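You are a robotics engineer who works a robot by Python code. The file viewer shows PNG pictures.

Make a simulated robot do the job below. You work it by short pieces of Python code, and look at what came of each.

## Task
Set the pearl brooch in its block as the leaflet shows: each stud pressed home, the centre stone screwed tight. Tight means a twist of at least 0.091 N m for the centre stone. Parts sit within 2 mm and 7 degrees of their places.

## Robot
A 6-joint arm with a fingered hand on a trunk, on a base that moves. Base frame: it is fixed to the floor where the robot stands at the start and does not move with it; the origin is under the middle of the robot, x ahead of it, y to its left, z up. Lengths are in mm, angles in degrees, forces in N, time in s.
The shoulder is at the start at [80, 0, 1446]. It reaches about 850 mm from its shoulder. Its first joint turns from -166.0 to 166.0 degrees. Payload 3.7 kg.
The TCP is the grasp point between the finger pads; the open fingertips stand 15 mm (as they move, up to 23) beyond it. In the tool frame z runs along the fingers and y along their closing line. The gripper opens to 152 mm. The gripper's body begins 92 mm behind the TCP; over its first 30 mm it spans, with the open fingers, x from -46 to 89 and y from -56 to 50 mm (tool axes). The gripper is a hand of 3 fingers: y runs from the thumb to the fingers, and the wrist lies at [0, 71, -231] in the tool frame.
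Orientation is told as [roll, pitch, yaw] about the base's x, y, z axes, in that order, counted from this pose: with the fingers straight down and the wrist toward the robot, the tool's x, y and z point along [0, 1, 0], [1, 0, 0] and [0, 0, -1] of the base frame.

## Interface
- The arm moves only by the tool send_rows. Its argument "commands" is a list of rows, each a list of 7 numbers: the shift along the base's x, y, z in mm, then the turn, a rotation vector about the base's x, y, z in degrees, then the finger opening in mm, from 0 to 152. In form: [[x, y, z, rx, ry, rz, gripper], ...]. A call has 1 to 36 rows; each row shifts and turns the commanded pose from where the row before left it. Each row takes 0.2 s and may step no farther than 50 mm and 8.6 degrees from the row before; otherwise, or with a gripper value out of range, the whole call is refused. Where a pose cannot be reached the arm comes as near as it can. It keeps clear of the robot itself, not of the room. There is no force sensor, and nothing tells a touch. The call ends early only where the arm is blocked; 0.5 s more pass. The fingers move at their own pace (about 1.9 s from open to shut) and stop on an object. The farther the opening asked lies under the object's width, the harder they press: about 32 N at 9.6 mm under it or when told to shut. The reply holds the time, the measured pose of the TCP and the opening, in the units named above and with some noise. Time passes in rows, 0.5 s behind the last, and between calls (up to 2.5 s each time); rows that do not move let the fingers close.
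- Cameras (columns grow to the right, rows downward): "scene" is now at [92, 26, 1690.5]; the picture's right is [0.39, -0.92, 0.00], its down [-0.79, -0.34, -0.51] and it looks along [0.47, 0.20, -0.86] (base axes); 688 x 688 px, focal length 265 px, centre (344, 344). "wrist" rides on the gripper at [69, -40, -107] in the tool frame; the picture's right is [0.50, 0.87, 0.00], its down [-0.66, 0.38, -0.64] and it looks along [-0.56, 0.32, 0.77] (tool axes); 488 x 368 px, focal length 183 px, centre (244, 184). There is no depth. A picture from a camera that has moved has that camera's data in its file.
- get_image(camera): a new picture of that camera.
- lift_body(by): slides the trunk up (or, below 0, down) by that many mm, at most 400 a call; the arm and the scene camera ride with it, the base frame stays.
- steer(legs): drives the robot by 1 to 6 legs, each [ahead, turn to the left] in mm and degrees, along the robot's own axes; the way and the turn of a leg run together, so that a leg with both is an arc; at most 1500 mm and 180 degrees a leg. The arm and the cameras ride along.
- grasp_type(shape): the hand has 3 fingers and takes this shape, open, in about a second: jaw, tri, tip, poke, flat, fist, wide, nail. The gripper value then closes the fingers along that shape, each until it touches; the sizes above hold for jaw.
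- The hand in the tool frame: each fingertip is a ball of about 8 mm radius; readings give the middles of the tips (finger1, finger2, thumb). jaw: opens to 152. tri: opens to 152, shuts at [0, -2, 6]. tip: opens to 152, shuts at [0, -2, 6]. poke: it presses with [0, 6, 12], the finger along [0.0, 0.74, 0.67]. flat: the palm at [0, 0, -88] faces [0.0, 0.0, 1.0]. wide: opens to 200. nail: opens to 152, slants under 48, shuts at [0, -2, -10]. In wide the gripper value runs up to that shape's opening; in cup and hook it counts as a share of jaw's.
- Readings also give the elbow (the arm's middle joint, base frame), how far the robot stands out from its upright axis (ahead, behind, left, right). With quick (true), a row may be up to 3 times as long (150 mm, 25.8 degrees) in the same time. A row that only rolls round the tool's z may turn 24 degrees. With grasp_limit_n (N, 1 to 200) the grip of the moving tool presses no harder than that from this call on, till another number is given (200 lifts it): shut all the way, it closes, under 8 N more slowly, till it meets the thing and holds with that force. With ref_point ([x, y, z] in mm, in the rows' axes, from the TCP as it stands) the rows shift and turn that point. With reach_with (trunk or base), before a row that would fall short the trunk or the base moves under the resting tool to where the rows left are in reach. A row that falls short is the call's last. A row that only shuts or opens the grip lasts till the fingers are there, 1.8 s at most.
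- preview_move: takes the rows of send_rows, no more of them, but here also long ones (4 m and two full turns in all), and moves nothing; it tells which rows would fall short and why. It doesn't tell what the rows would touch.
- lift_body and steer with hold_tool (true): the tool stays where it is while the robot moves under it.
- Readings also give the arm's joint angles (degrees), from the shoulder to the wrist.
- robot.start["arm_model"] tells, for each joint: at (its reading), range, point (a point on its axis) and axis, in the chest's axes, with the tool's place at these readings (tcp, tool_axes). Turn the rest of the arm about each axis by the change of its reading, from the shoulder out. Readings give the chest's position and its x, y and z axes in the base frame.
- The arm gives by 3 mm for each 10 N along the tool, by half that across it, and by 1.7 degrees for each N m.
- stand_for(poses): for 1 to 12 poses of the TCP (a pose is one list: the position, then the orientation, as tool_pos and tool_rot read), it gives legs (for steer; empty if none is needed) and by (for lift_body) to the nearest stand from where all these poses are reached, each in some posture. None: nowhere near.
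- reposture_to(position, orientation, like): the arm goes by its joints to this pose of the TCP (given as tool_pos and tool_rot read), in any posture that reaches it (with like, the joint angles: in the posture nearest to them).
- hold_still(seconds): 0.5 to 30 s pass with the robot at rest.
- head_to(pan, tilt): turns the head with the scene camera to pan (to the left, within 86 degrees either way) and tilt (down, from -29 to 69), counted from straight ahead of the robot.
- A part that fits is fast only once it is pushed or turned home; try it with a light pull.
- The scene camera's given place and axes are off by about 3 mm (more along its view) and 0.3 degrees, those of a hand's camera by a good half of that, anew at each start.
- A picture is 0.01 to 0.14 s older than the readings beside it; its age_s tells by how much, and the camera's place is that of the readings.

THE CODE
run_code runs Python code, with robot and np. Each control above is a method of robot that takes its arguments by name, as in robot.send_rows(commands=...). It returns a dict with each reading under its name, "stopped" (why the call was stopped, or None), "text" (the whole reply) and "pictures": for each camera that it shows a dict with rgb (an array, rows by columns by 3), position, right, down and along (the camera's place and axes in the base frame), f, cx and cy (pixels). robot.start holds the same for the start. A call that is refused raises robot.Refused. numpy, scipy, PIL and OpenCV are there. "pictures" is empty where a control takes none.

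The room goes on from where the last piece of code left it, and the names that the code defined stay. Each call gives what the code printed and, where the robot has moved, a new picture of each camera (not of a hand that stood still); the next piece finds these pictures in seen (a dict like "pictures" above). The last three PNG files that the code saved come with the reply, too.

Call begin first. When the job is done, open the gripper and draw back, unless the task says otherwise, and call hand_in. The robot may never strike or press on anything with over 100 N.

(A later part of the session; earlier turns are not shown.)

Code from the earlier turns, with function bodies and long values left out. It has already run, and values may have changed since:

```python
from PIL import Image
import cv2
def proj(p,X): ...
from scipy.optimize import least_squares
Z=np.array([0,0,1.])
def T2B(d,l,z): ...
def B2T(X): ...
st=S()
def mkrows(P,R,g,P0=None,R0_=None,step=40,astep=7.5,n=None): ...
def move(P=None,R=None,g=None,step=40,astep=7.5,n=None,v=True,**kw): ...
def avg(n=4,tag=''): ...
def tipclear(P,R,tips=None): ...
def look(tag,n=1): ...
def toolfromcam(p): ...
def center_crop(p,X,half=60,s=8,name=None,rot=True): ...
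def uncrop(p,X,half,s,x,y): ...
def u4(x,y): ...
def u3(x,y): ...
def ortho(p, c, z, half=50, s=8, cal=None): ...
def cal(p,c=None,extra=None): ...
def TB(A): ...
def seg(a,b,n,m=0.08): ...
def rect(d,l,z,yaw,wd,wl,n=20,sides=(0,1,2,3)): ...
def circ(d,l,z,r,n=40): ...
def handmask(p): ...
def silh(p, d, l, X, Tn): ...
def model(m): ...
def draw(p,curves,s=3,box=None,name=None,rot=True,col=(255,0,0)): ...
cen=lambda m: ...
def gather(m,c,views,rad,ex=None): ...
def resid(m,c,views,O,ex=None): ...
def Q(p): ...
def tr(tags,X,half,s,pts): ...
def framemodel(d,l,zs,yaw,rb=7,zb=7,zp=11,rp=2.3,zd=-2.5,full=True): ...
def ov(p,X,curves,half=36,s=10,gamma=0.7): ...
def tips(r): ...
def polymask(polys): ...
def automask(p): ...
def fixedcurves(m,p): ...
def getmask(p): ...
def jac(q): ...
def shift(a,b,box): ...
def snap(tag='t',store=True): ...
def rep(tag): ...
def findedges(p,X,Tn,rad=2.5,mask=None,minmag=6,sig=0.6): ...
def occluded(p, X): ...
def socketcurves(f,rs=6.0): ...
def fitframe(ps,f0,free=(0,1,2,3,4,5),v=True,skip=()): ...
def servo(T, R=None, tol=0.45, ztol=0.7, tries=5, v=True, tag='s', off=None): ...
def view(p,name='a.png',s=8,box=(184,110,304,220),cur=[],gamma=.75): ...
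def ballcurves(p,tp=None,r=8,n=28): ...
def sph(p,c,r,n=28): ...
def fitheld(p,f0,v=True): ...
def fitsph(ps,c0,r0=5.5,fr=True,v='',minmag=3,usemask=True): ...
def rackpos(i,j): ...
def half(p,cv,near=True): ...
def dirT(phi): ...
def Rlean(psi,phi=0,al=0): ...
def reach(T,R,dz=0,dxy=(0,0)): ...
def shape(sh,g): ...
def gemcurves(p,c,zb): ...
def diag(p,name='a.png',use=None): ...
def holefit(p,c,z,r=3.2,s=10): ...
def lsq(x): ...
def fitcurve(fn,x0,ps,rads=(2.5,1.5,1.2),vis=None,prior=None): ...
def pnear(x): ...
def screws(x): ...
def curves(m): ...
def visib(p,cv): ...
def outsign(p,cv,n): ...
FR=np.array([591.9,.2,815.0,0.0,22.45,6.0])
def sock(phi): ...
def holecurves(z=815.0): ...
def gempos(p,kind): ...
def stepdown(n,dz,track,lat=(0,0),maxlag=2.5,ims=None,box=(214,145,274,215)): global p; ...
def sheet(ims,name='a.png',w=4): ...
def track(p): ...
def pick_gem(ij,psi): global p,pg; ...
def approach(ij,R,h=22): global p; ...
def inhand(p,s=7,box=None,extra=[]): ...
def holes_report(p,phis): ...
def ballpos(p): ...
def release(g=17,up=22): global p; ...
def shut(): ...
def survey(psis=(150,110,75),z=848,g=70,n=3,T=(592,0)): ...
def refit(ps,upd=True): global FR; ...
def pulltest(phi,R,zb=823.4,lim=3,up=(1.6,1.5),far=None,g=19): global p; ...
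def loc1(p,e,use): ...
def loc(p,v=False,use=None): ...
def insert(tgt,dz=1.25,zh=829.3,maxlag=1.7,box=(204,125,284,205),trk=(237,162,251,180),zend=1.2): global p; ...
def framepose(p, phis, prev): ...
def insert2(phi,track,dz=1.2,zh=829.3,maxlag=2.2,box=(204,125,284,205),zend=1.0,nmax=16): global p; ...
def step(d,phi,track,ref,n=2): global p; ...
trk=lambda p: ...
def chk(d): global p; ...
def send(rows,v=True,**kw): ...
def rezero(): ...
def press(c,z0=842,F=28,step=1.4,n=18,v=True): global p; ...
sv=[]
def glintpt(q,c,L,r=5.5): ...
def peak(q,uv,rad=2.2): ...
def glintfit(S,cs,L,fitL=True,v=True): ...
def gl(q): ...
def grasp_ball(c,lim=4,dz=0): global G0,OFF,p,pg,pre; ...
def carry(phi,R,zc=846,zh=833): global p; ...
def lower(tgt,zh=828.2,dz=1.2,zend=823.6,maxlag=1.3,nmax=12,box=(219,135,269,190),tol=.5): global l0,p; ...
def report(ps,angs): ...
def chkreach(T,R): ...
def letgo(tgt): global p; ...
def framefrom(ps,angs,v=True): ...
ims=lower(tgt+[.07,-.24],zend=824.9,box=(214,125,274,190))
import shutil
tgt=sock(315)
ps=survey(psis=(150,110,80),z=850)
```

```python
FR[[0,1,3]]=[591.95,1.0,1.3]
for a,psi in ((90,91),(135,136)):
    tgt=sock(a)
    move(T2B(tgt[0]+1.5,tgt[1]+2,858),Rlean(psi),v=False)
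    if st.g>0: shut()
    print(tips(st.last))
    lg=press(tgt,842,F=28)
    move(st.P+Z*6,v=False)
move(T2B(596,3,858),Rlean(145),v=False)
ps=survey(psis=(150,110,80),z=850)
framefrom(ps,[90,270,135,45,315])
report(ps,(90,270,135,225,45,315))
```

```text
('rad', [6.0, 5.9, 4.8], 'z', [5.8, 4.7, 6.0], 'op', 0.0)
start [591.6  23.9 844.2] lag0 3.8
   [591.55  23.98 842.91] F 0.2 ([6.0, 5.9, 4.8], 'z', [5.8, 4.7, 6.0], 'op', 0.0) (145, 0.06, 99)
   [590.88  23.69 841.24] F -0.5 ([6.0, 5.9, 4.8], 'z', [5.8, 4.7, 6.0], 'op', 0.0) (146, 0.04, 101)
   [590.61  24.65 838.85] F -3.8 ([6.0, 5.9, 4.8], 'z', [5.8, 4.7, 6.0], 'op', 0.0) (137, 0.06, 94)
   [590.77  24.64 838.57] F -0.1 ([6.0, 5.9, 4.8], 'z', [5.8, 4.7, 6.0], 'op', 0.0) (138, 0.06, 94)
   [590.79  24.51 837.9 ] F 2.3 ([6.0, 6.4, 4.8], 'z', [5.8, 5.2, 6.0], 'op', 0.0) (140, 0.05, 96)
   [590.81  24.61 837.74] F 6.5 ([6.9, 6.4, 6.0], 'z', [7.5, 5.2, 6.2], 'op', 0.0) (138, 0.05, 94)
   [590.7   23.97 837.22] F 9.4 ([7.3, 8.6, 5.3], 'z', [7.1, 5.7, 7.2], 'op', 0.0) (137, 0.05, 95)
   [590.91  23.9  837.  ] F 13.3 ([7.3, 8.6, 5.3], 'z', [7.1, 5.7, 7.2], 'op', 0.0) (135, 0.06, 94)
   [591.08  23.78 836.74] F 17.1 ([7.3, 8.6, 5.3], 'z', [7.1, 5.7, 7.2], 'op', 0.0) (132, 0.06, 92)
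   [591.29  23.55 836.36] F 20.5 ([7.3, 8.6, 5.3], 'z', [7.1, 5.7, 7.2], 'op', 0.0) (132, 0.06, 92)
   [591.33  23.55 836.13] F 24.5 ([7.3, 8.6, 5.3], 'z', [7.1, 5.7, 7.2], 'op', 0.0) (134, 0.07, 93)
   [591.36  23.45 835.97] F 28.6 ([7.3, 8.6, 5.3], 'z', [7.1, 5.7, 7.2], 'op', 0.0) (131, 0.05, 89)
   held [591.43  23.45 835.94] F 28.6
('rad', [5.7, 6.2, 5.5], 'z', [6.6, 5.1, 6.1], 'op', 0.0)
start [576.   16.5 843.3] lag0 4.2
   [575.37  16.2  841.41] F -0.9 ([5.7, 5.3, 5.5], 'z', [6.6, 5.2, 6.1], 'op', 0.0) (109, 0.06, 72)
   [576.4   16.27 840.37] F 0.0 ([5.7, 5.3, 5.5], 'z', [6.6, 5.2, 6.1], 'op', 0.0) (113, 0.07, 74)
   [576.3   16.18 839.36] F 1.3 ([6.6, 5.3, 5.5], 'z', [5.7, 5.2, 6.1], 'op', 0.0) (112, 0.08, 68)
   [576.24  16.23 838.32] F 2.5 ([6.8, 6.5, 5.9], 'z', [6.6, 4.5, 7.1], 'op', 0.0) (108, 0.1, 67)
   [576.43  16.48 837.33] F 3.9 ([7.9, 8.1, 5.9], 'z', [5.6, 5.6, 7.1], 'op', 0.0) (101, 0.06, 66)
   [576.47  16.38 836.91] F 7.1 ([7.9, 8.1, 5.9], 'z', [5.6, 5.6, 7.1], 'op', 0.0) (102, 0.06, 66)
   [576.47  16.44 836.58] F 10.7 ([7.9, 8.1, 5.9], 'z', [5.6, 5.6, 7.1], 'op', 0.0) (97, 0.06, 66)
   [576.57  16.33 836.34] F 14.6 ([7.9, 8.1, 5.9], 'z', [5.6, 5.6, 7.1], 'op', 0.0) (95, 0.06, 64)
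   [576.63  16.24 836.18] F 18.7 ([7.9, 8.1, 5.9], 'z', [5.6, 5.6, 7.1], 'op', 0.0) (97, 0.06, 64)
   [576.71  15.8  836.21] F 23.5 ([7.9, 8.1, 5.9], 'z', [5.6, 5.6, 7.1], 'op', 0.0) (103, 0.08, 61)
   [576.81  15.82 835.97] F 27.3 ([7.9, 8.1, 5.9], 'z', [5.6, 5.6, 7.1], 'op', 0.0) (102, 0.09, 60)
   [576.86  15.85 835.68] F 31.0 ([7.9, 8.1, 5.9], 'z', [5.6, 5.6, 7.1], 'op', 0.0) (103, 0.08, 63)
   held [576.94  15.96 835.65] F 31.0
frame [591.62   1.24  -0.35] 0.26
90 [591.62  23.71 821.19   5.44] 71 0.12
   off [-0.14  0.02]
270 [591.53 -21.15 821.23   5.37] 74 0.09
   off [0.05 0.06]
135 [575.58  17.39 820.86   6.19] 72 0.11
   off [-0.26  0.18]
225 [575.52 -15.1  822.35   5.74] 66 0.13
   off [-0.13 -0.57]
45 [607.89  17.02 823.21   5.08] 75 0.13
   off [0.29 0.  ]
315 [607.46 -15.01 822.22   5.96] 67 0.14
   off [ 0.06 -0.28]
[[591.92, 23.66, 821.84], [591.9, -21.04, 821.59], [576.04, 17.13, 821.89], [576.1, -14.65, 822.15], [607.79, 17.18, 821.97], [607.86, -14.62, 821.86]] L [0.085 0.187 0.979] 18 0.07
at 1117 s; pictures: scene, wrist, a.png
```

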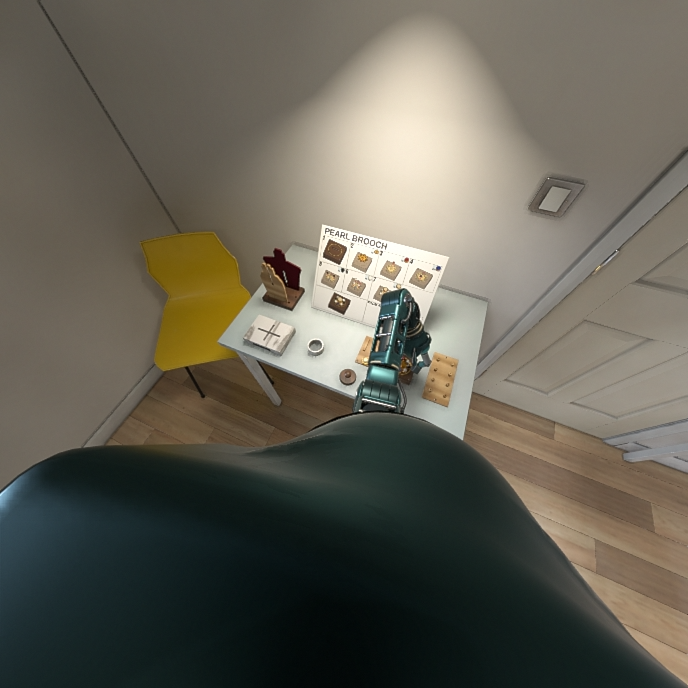

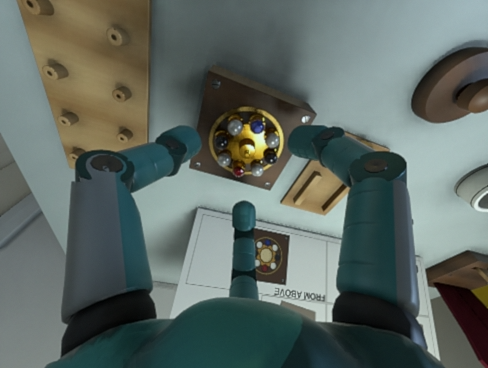

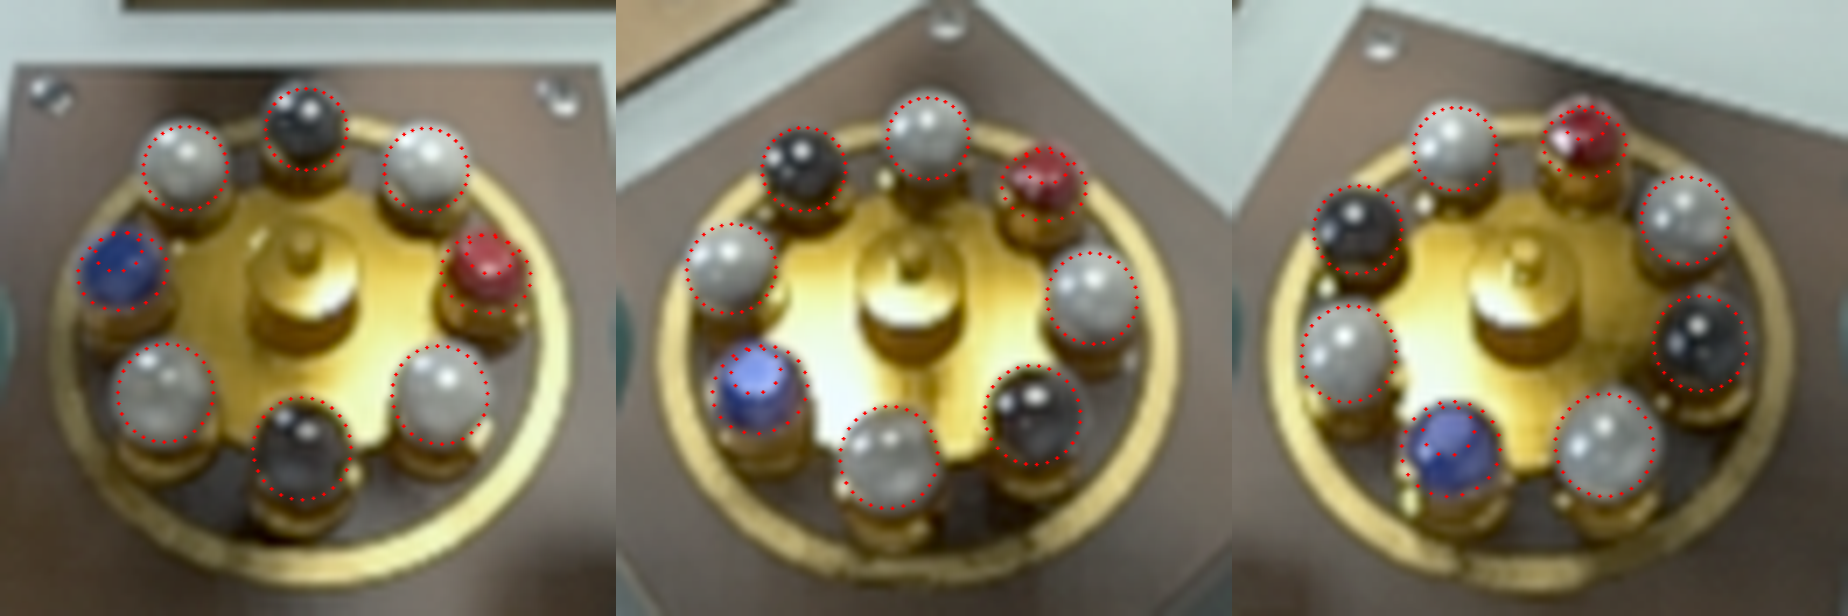

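```python
move(T2B(592,2,868),Rlean(100),v=False)
move(T2B(575,116,868),Rlean(110),v=False)
cs_=[]
for psi,al,z in ((110,0,830),(150,0,830),(150,25,828),(110,28,828),(85,28,828)):
    R=Rlean(psi,psi+120,al);P=T2B(573,118,z)
    tp=np.array([B2T(P+R@np.array(t)) for t in st.last['fingertips']])
    print(psi,al,tp.round(0).tolist(),B2T(P+R@[69,-40,-107]).round(0),tipclear(P,R)[0],robot.preview_move(commands=mkrows(P,R,70))['text'][:30])
p=loc(look('stone',2),v=True)
view(p,'a.png',box=(124,20,364,240),s=4,gamma=.8)
```

```text
110 0 [[530.0, 127.0, 824.0], [601.0, 152.0, 824.0], [588.0, 78.0, 824.0]] [522.  57. 937.] [173. 111. 124.] every row is in reach
fingerti
150 0 [[535.0, 97.0, 824.0], [573.0, 162.0, 824.0], [610.0, 97.0, 824.0]] [573.  38. 937.] [169. 136. 104.] every row is in reach
fingerti
150 25 [[535.0, 102.0, 814.0], [573.0, 160.0, 841.0], [610.0, 101.0, 813.0]] [573.   0. 891.] [164. 144.  99.] every row is in reach
fingerti
110 28 [[534.0, 131.0, 813.0], [600.0, 150.0, 843.0], [591.0, 82.0, 812.0]] [496.  25. 885.] [164. 122. 115.] every row is in reach
fingerti
85 28 [[543.0, 146.0, 813.0], [611.0, 136.0, 843.0], [574.0, 77.0, 812.0]] [464.  67. 885.] [156. 113. 130.] every row is in reach
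fingerti
stone T [575.66 113.25 871.95] rpy [ -0.08   0.17 132.84] vs cmd [ 0.66 -2.75  3.95] (114, 0.05, 68)
at 1120 s; pictures: scene, wrist, a.png
```

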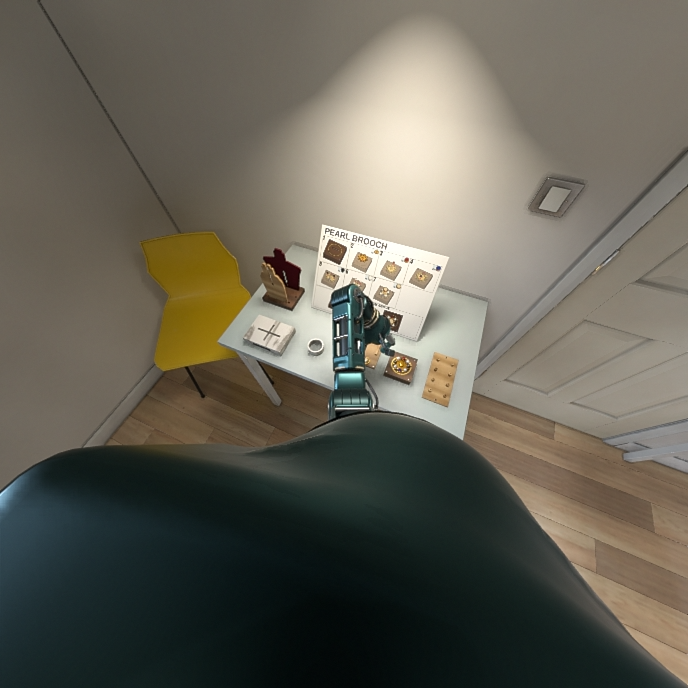

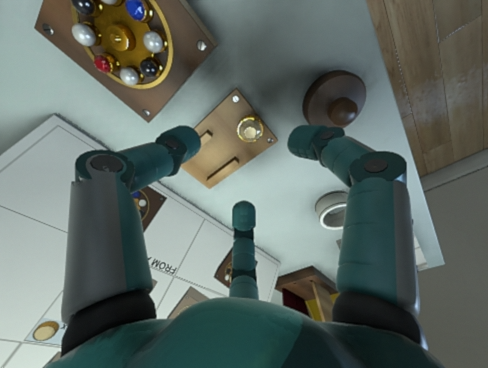

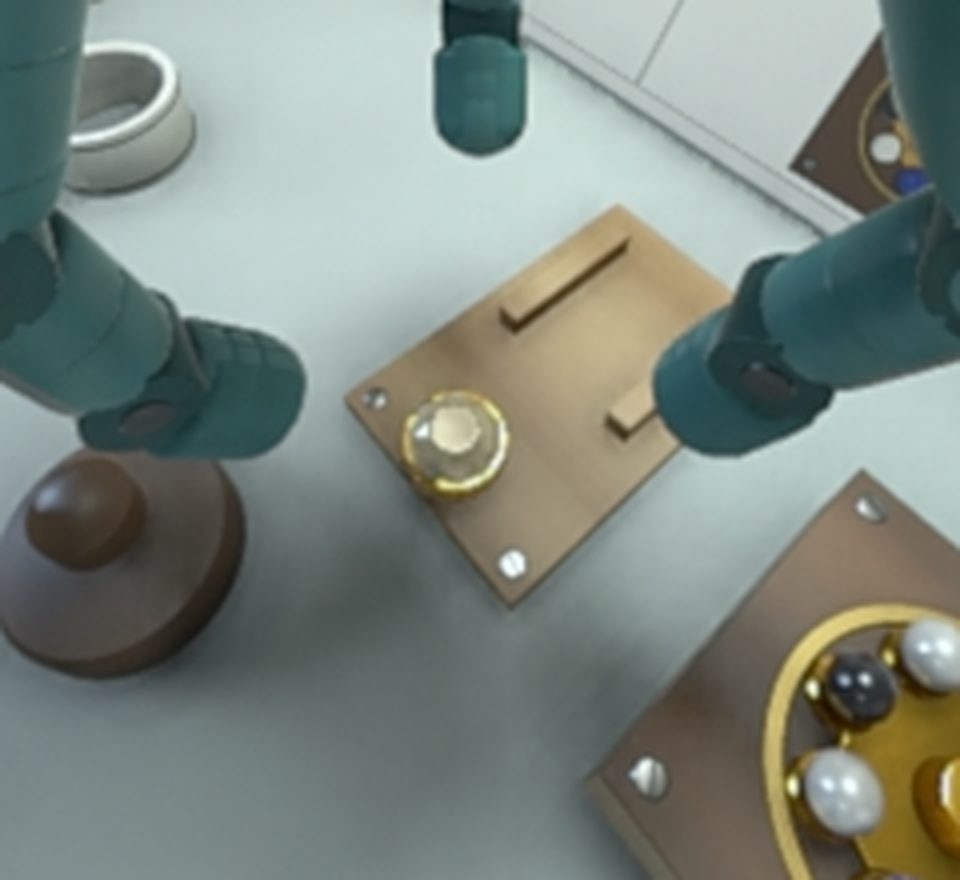

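```python
for psi,al,z in ((110,0,828),(150,0,828),(150,22,830),(110,28,830),(85,28,830)):
    R=Rlean(psi,psi+120,al);P=T2B(578,121,z)
    move(P,R,v=False,step=12);cs_.append(loc(look('stone',4),v=True))
ims=[ov(q,[571.2,115.7,795],[],half=26,s=11) for q in cs_];sheet(ims,'a.png',3)
```

```text
stone T [577.14 118.15 830.71] rpy [ -0.07   0.16 132.79] vs cmd [-0.86 -2.85  2.71] (97, 0.05, 57)
stone T [578.21 116.94 831.86] rpy [ -0.24   0.22 172.61] vs cmd [ 0.21 -4.06  3.86] (127, 0.14, 73)
stone T [577.53 117.79 834.09] rpy [-19.44 -10.64 174.87] vs cmd [-0.47 -3.21  4.09] (121, 0.12, 70)
stone T [578.4  117.95 833.55] rpy [-25.14 -13.53 136.06] vs cmd [ 0.4  -3.05  3.55] (73, 0.08, 47)
stone T [577.46 117.07 833.83] rpy [-25.31 -13.68 111.12] vs cmd [-0.54 -3.93  3.83] (101, 0.12, 48)
at 1137 s; pictures: scene, wrist, a.png
```

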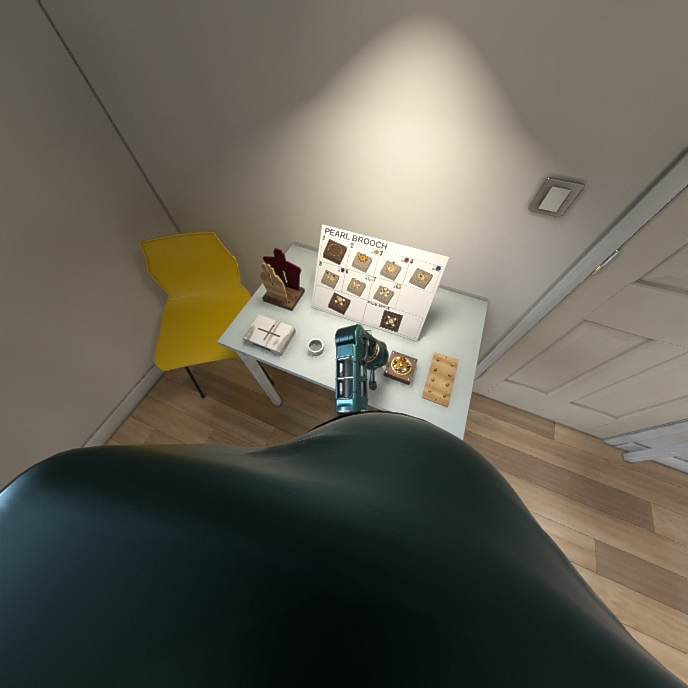

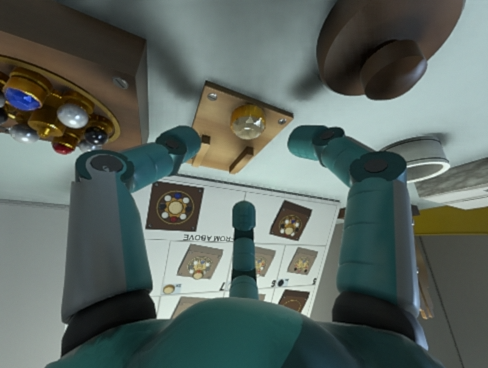

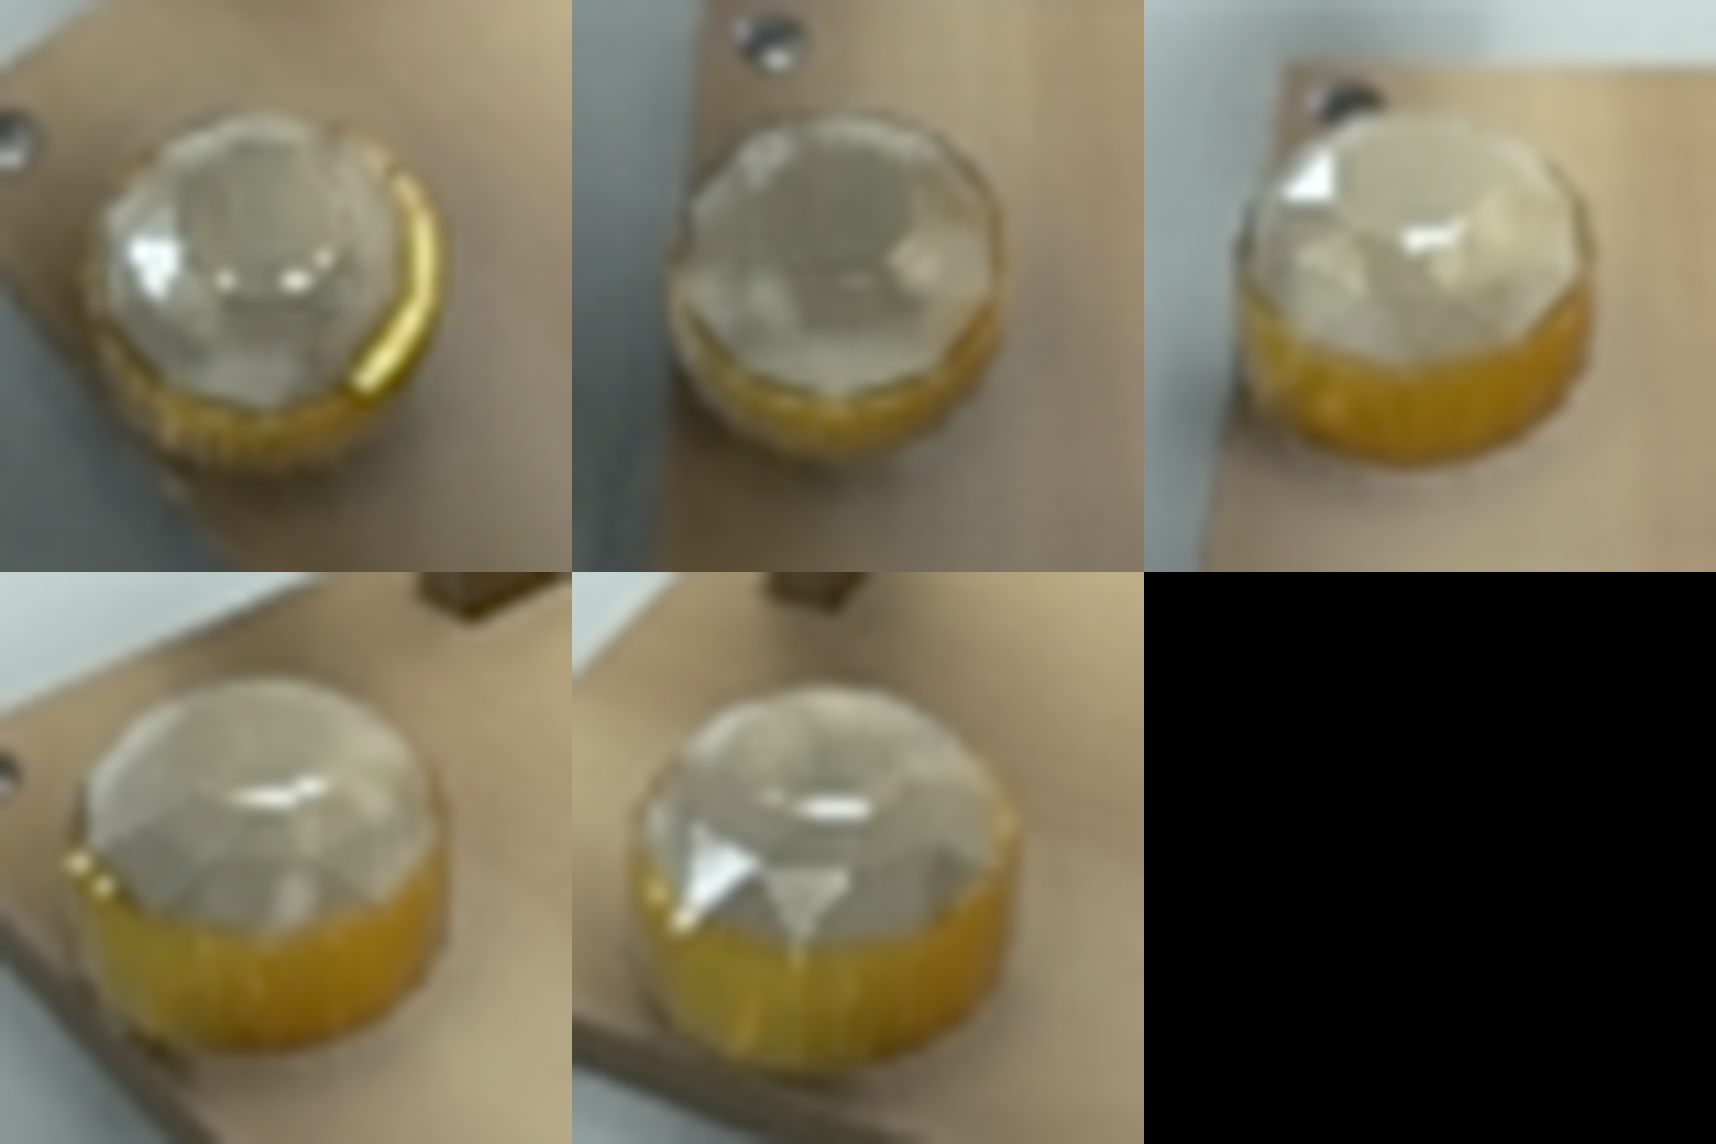

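```python
def stonecurves(p,x,ztab=None):
    d,l,zb,r,zt,rg=x[:6];C=B2T(Q(p)['position']);az=np.arctan2(C[1]-l,C[0]-d);D=np.hypot(C[0]-d,C[1]-l);out=[]
    al=np.arccos(min(1,r/D))
    a=az+np.linspace(-al,al,25)*.92;out.append((np.stack([d+r*np.cos(a),l+r*np.sin(a),0*a+zb],1),np.stack([-np.sin(a),np.cos(a),0*a],1)))
    for s in (-1,1):
        z=np.linspace(zb+1,zt-1,5);a=az+s*al;out.append((np.stack([0*z+d+r*np.cos(a),0*z+l+r*np.sin(a),z],1),np.tile([0,0,1.],(5,1))))
    a=az+np.linspace(-1.1,1.1,19);out.append((np.stack([d+rg*np.cos(a),l+rg*np.sin(a),0*a+zt],1),np.stack([-np.sin(a),np.cos(a),0*a],1)))
    return out
def fitstone(ps,x0,free=(0,1,2,3,4,5),mask=True):
    x=np.array(x0,float);free=list(free)
    for rad in (2.5,1.5,1):
        O=[]
        for p in ps:
            q=Q(p)
            for k,cv in enumerate(stonecurves(p,x)):
                E,n,ok=findedges(q,*cv,rad,getmask(p) if mask else None,minmag=2.5);O.append((p,q,k,ok,E[ok],n[ok]))
        def g(y):
            h=x.copy();h[free]=y;cs={id(p):stonecurves(p,h) for p in ps}
            return np.r_[np.concatenate([((proj(q,TB(cs[id(p)][k][0][ok]))-E)*n).sum(1) for p,q,k,ok,E,n in O if ok.any()]),(h-x0)[free]*.05]
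        s=least_squares(g,x[free],loss='cauchy',f_scale=.3);x[free]=s.x
    print(x.round(2),len(s.fun),np.median(np.abs(s.fun)).round(2));return x
SX=fitstone(cs_,[571.2,115.7,788,12.6,797,11.5])
SX2=fitstone(cs_,[571.2,115.7,787.6,12.6,797,11.5],free=(0,1,3,4,5))
ims=[ov(q,[571.2,115.7,795],stonecurves(q,SX)+[circ(*SX[:2],SX[4]+5,6.5,16)],half=26,s=11) for q in cs_];sheet(ims,'a.png',3)
```

```text
[570.62 117.47 788.7   13.5  797.25  11.77] 253 0.16
[570.86 117.63 787.6   13.02 797.16  11.89] 228 0.23
at 1137 s; pictures: a.png
```

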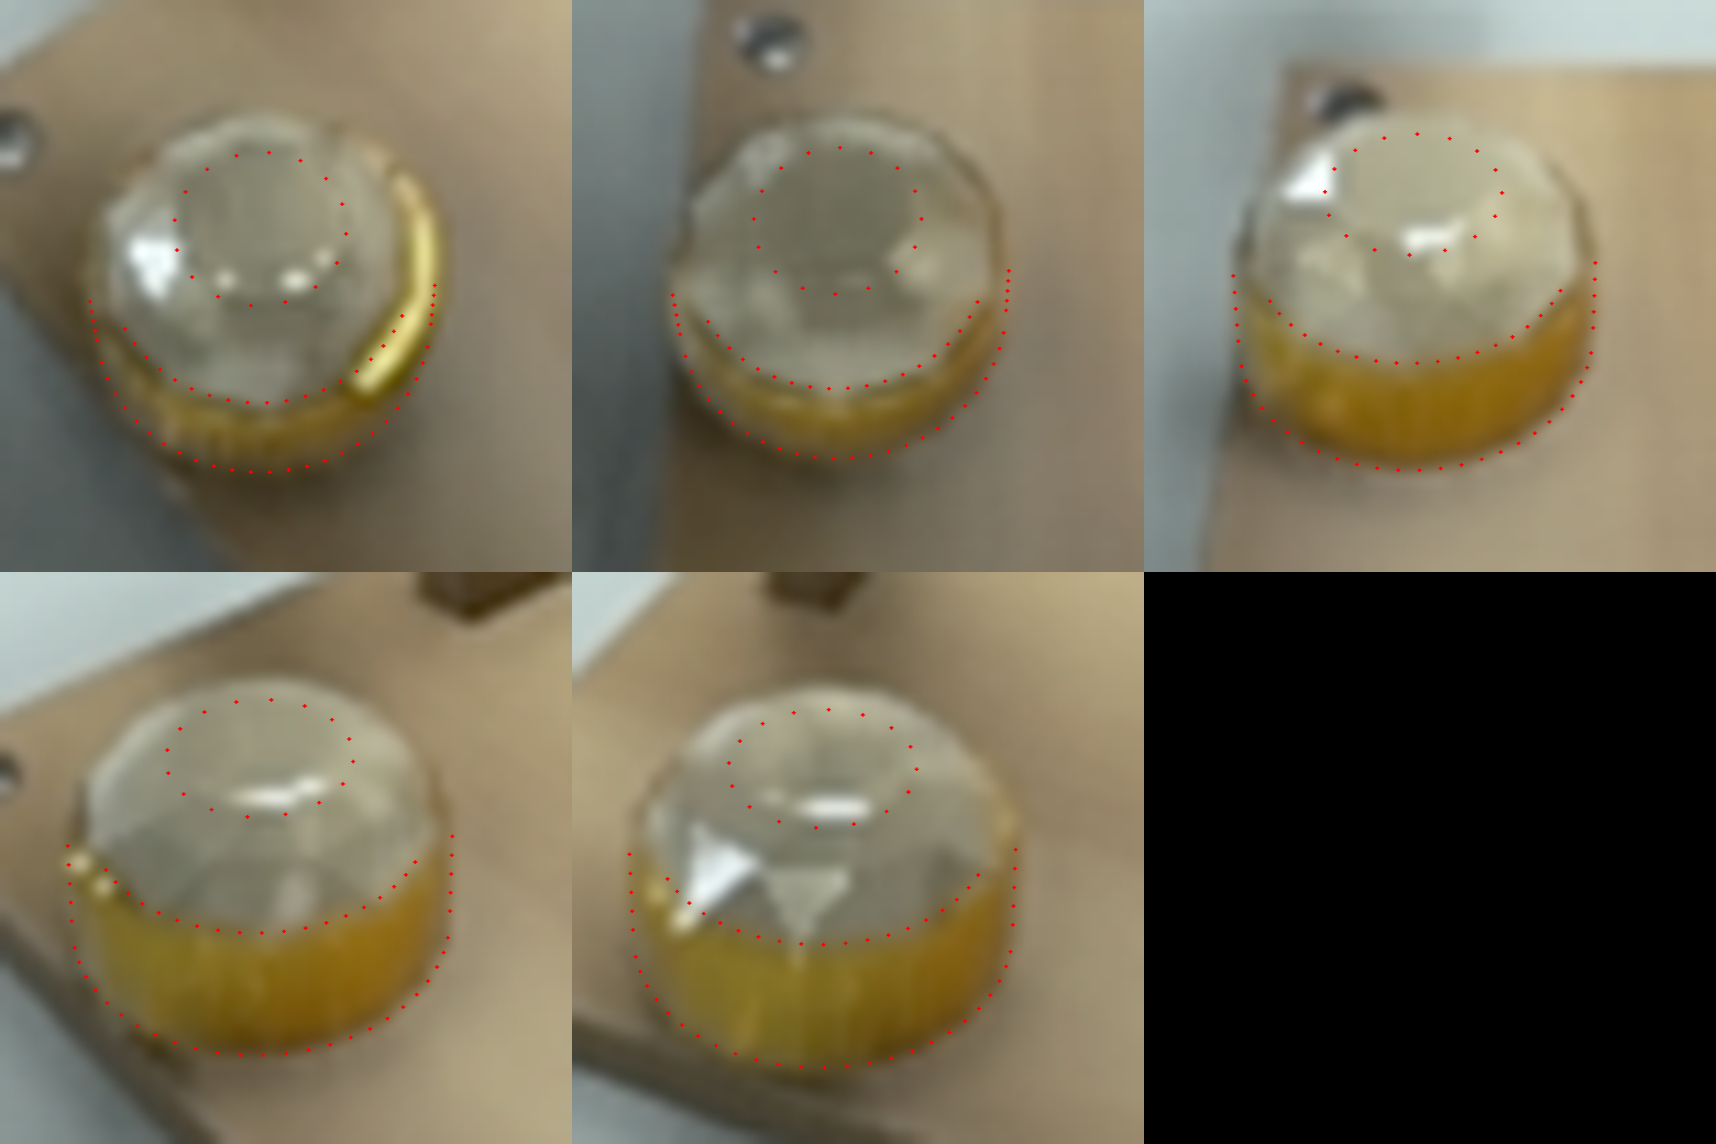

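```python
move(st.P+Z*40,v=False);move(T2B(572,120,872),Rlean(150),v=False)
shape('nail',50);print(tips(st.last),st.last['fingertips'])
ims=[]
for g in (40,34,26,38):
    send([[0,0,0,0,0,0,g]],v=False,grasp_limit_n=200);st.last=robot.hold_still(seconds=1.2);print(g,tips(st.last))
    p=loc(snap('nail'));ims.append(np.array(view(p,None,box=(184,130,304,240),s=4,gamma=.7)))
sheet(ims,'a.png',4)
q=sv[0];fc=(592.7,0.0)
Image.fromarray(ov(q,[*fc,824],[circ(*fc,822,7,24),circ(*fc,828,2,10),circ(*fc,822,2,10)],half=20,s=20)).save('b.png')
```

```text
('rad', [33.6, 32.8, 33.5], 'z', [-8.5, -8.0, -7.6], 'op', 50.0) [[29.1, 16.8, -8.5], [-28.6, 16.1, -8.0], [-0.1, -33.5, -7.6]]
40 ('rad', [27.5, 28.1, 28.3], 'z', [-10.1, -10.1, -9.5], 'op', 39.9)
34 ('rad', [24.8, 25.3, 24.8], 'z', [-10.0, -9.6, -10.3], 'op', 32.7)
26 ('rad', [21.0, 22.1, 21.3], 'z', [-10.0, -10.4, -9.9], 'op', 25.9)
38 ('rad', [26.2, 28.3, 27.2], 'z', [-10.2, -9.8, -9.8], 'op', 36.4)
at 1153 s; pictures: scene, wrist, a.png, b.png
```

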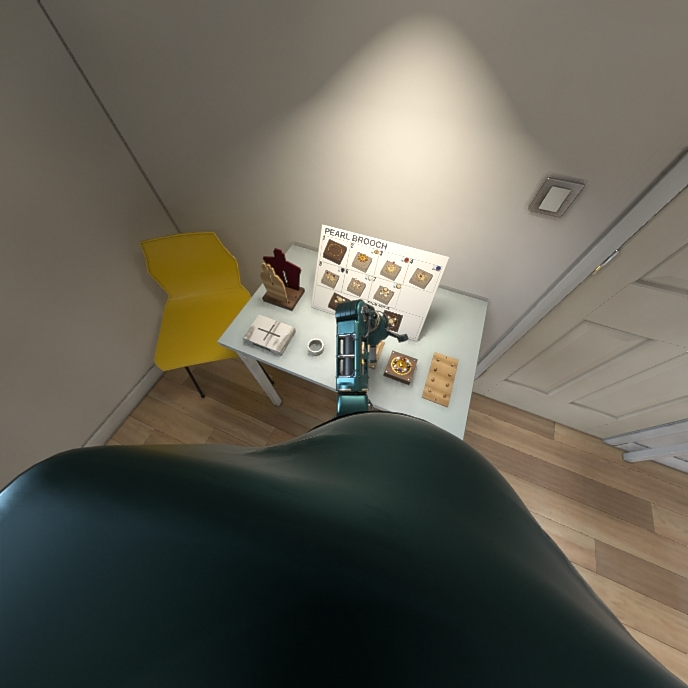

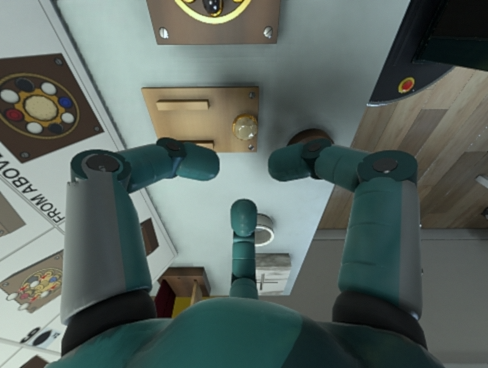

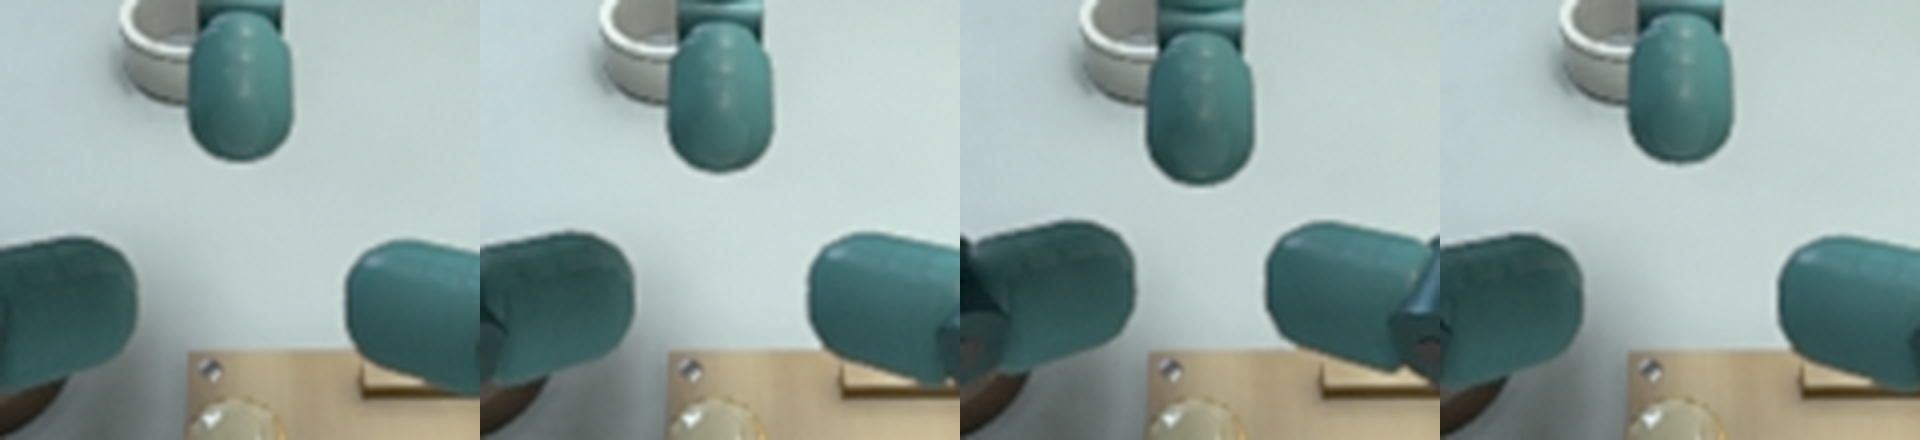

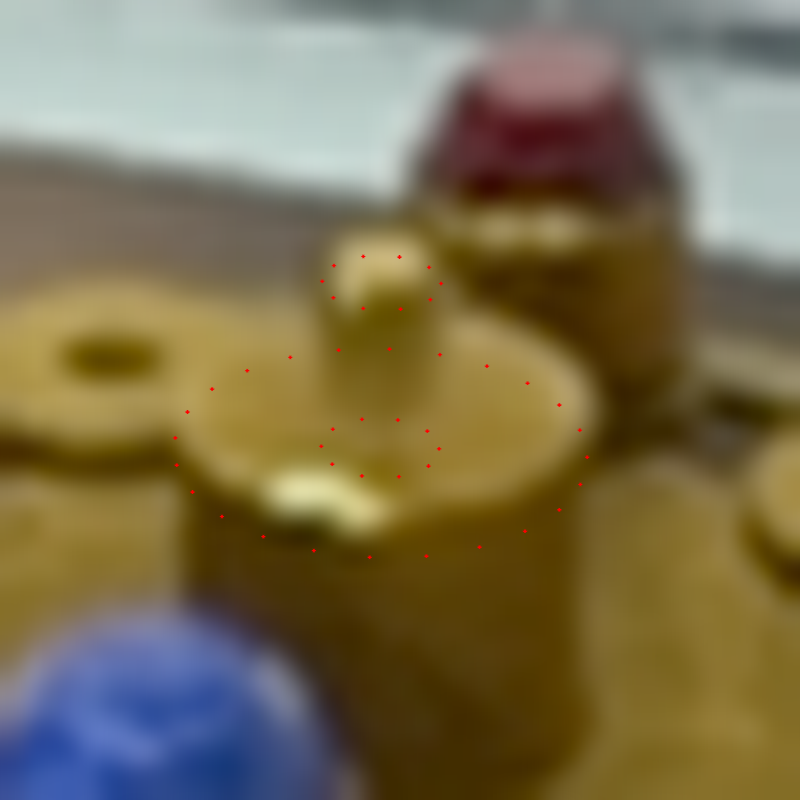

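```python
p=loc(look('plate',2),v=True)
c=np.array([585.,117.5]);s=9;H=50
ims=[]
for q in (p,cs_[1]):
    im=np.ascontiguousarray(ortho(Q(q),c,788.5,H,s))
    for psi,col in ((178,(255,0,0)),):
        for a in (psi+60,psi-60,psi+180):
            for r in (21,27,45):
                x=SX[:2]+r*dirT(a)[:2] if False else SX[:2]+r*np.array([np.cos(np.radians(a)),np.sin(np.radians(a))])
                cv2.circle(im,(int((H-(x[1]-c[1]))*s),int((H-(x[0]-c[0]))*s)),int(8*s) if r<40 else 3,col,1,cv2.LINE_AA)
    ims.append(im)
sheet(ims,'a.png',2)
print(chkreach([570.7,117.5,786],Rlean(178)),chkreach([570.7,117.5,850],Rlean(178)),chkreach([592,1,825],Rlean(166)),chkreach([592,1,850],Rlean(166)),chkreach([592,1,825],Rlean(70)))
```

```text
plate T [572.26 116.7  875.45] rpy [ -0.22  -0.2  172.68] vs cmd [ 0.26 -3.3   3.45] (148, 0.16, 77)
(array([ -19.,   12.,    0.,   82.,  -16.,  -57., -155.]), np.float64(0.0), 'leaflet', np.float64(81.0)) (array([ -19.,   13.,    0.,   95.,  -14.,  -71., -159.]), np.float64(0.0), 'leaflet', np.float64(114.0)) (array([  -3.,   13.,    0.,   89.,  -12.,  -64., -162.]), np.float64(0.0), 'leaflet', np.float64(86.0)) (array([  -3.,   14.,    0.,   94.,  -11.,  -69., -163.]), np.float64(0.0), 'leaflet', np.float64(99.0)) (array([  -8.,   32.,    0.,   59.,  -37., -109.,  -68.]), np.float64(0.0), 'leaflet', np.float64(85.0))
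at 1154 s; pictures: scene, wrist, a.png
```

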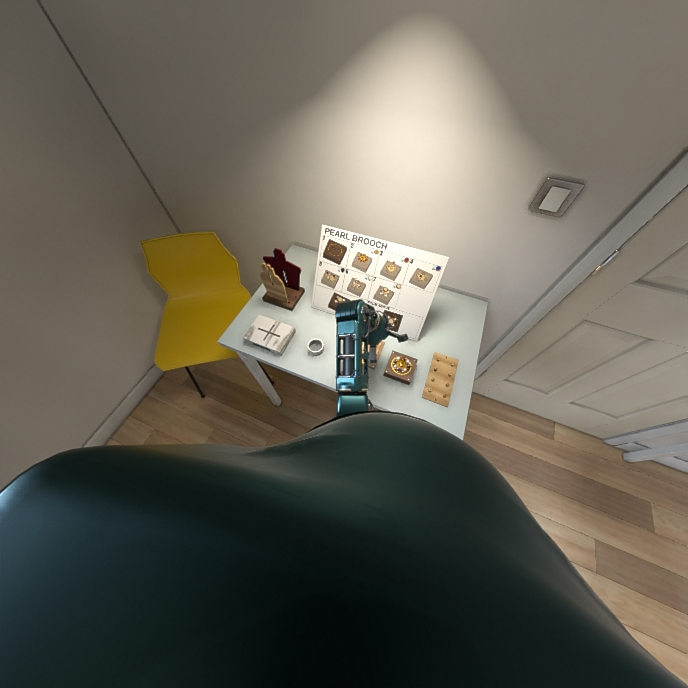

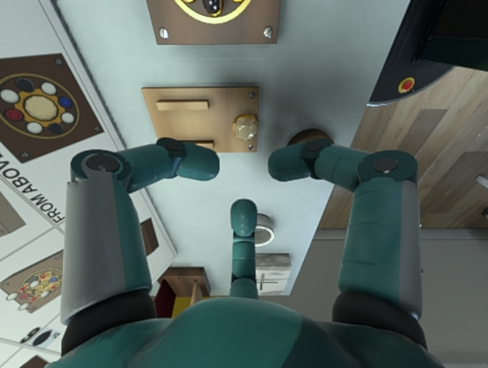

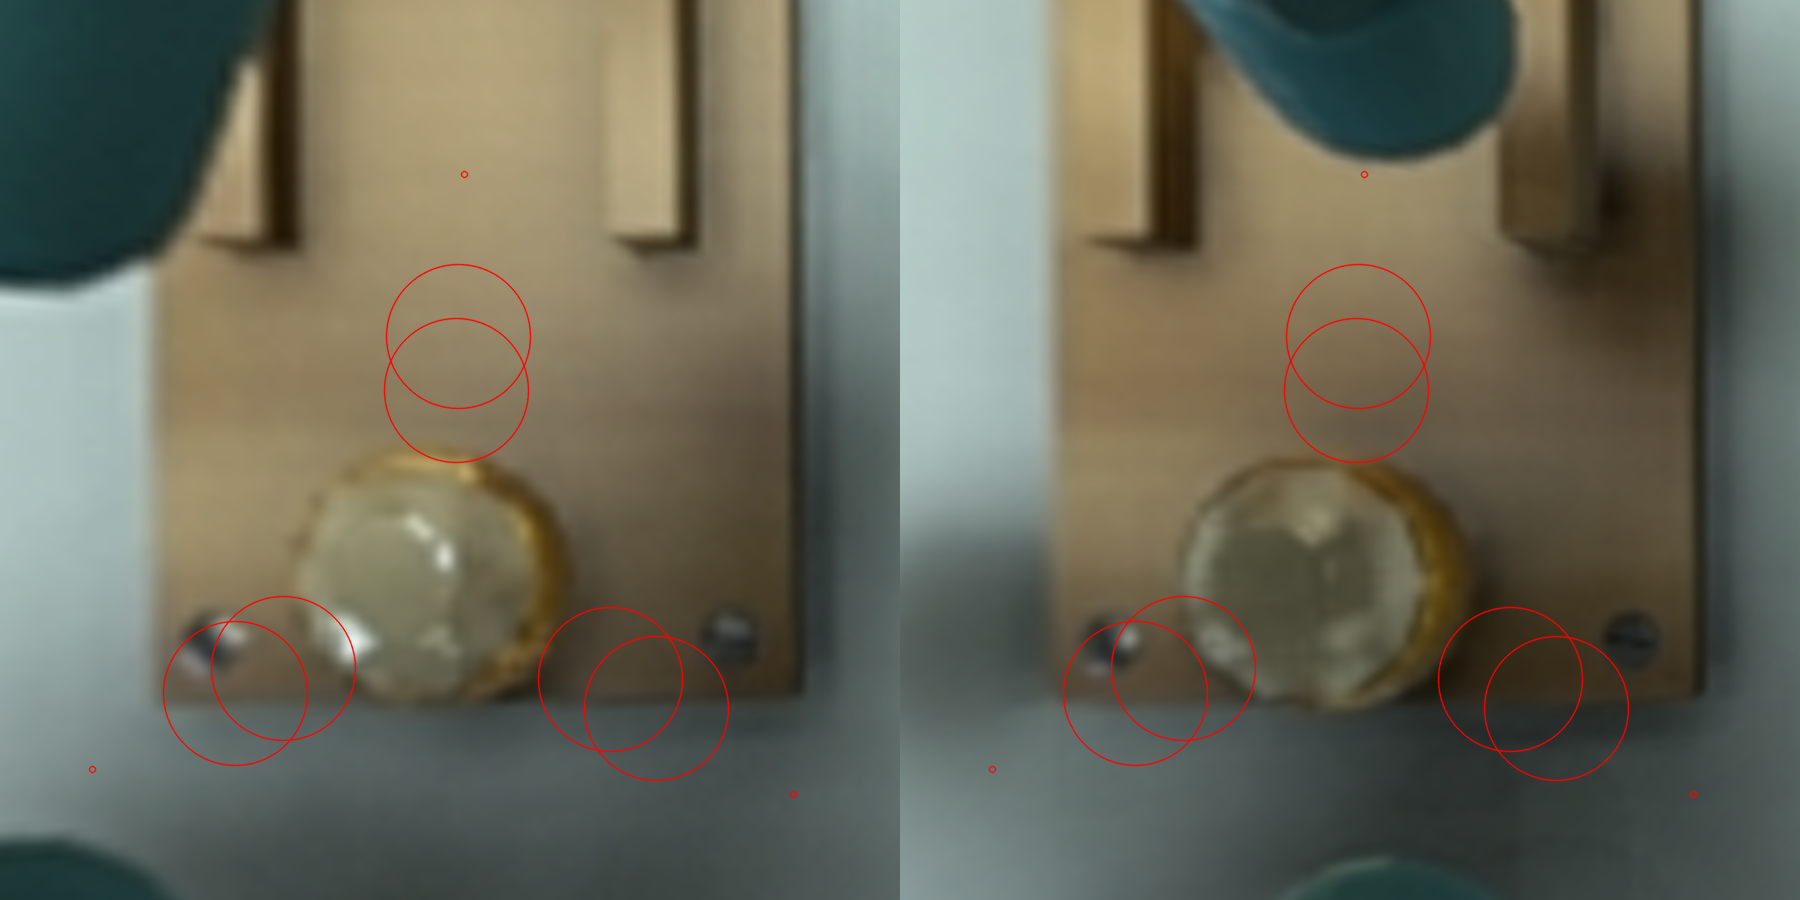

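```python
R=Rlean(178)
move(T2B(SX[0]+.3,SX[1]+3.2,850),R,v=False)
move(T2B(SX[0]+.3,SX[1]+3.2,806),v=False,step=10)
p=servo([*SX[:2],808],ztol=2,tol=.8)
x=fitstone([p],SX,free=(0,1),mask=False)
a=np.array(view(p,None,box=(194,120,294,220),s=7,gamma=.7,cur=stonecurves(p,SX)))
move(st.P-Z*(p['T'][2]-791),n=5,v=False)
p=loc(look('pre',2),v=True);x=fitstone([p],SX,free=(0,1),mask=False);print(tips(st.last))
sheet([a,np.array(view(p,None,box=(194,120,294,220),s=7,gamma=.7,cur=stonecurves(p,SX)))],'a.png',2)
```

```text
servo 0 at [570.51 118.26 810.95] err [ 0.1  -0.79 -2.95] rpy [  -0.15   -0.19 -158.97] (93, 0.12, 45)
  servo 1 at [569.61 117.21 806.61] err [1.   0.25 1.39] rpy [  -0.14   -0.13 -159.  ] (97, 0.12, 50)
  servo 2 at [571.55 116.9  808.15] err [-0.93  0.56 -0.15] rpy [  -0.05   -0.02 -158.94] (96, 0.16, 45)
  servo 3 at [571.36 117.62 808.14] err [-0.74 -0.16 -0.14] rpy [  -0.07   -0.1  -159.02] (91, 0.12, 43)
[570.46 117.01 788.7   13.5  797.25  11.77] 50 0.21
pre T [570.82 116.92 790.64] rpy [  -0.01   -0.02 -159.05] vs cmd [-0.26 -3.61  3.74] (90, 0.13, 44)
[570.2  117.   788.7   13.5  797.25  11.77] 52 0.25
('rad', [26.2, 28.3, 27.2], 'z', [-10.2, -9.8, -9.8], 'op', 36.4)
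at 1161 s; pictures: scene, wrist, a.png
```

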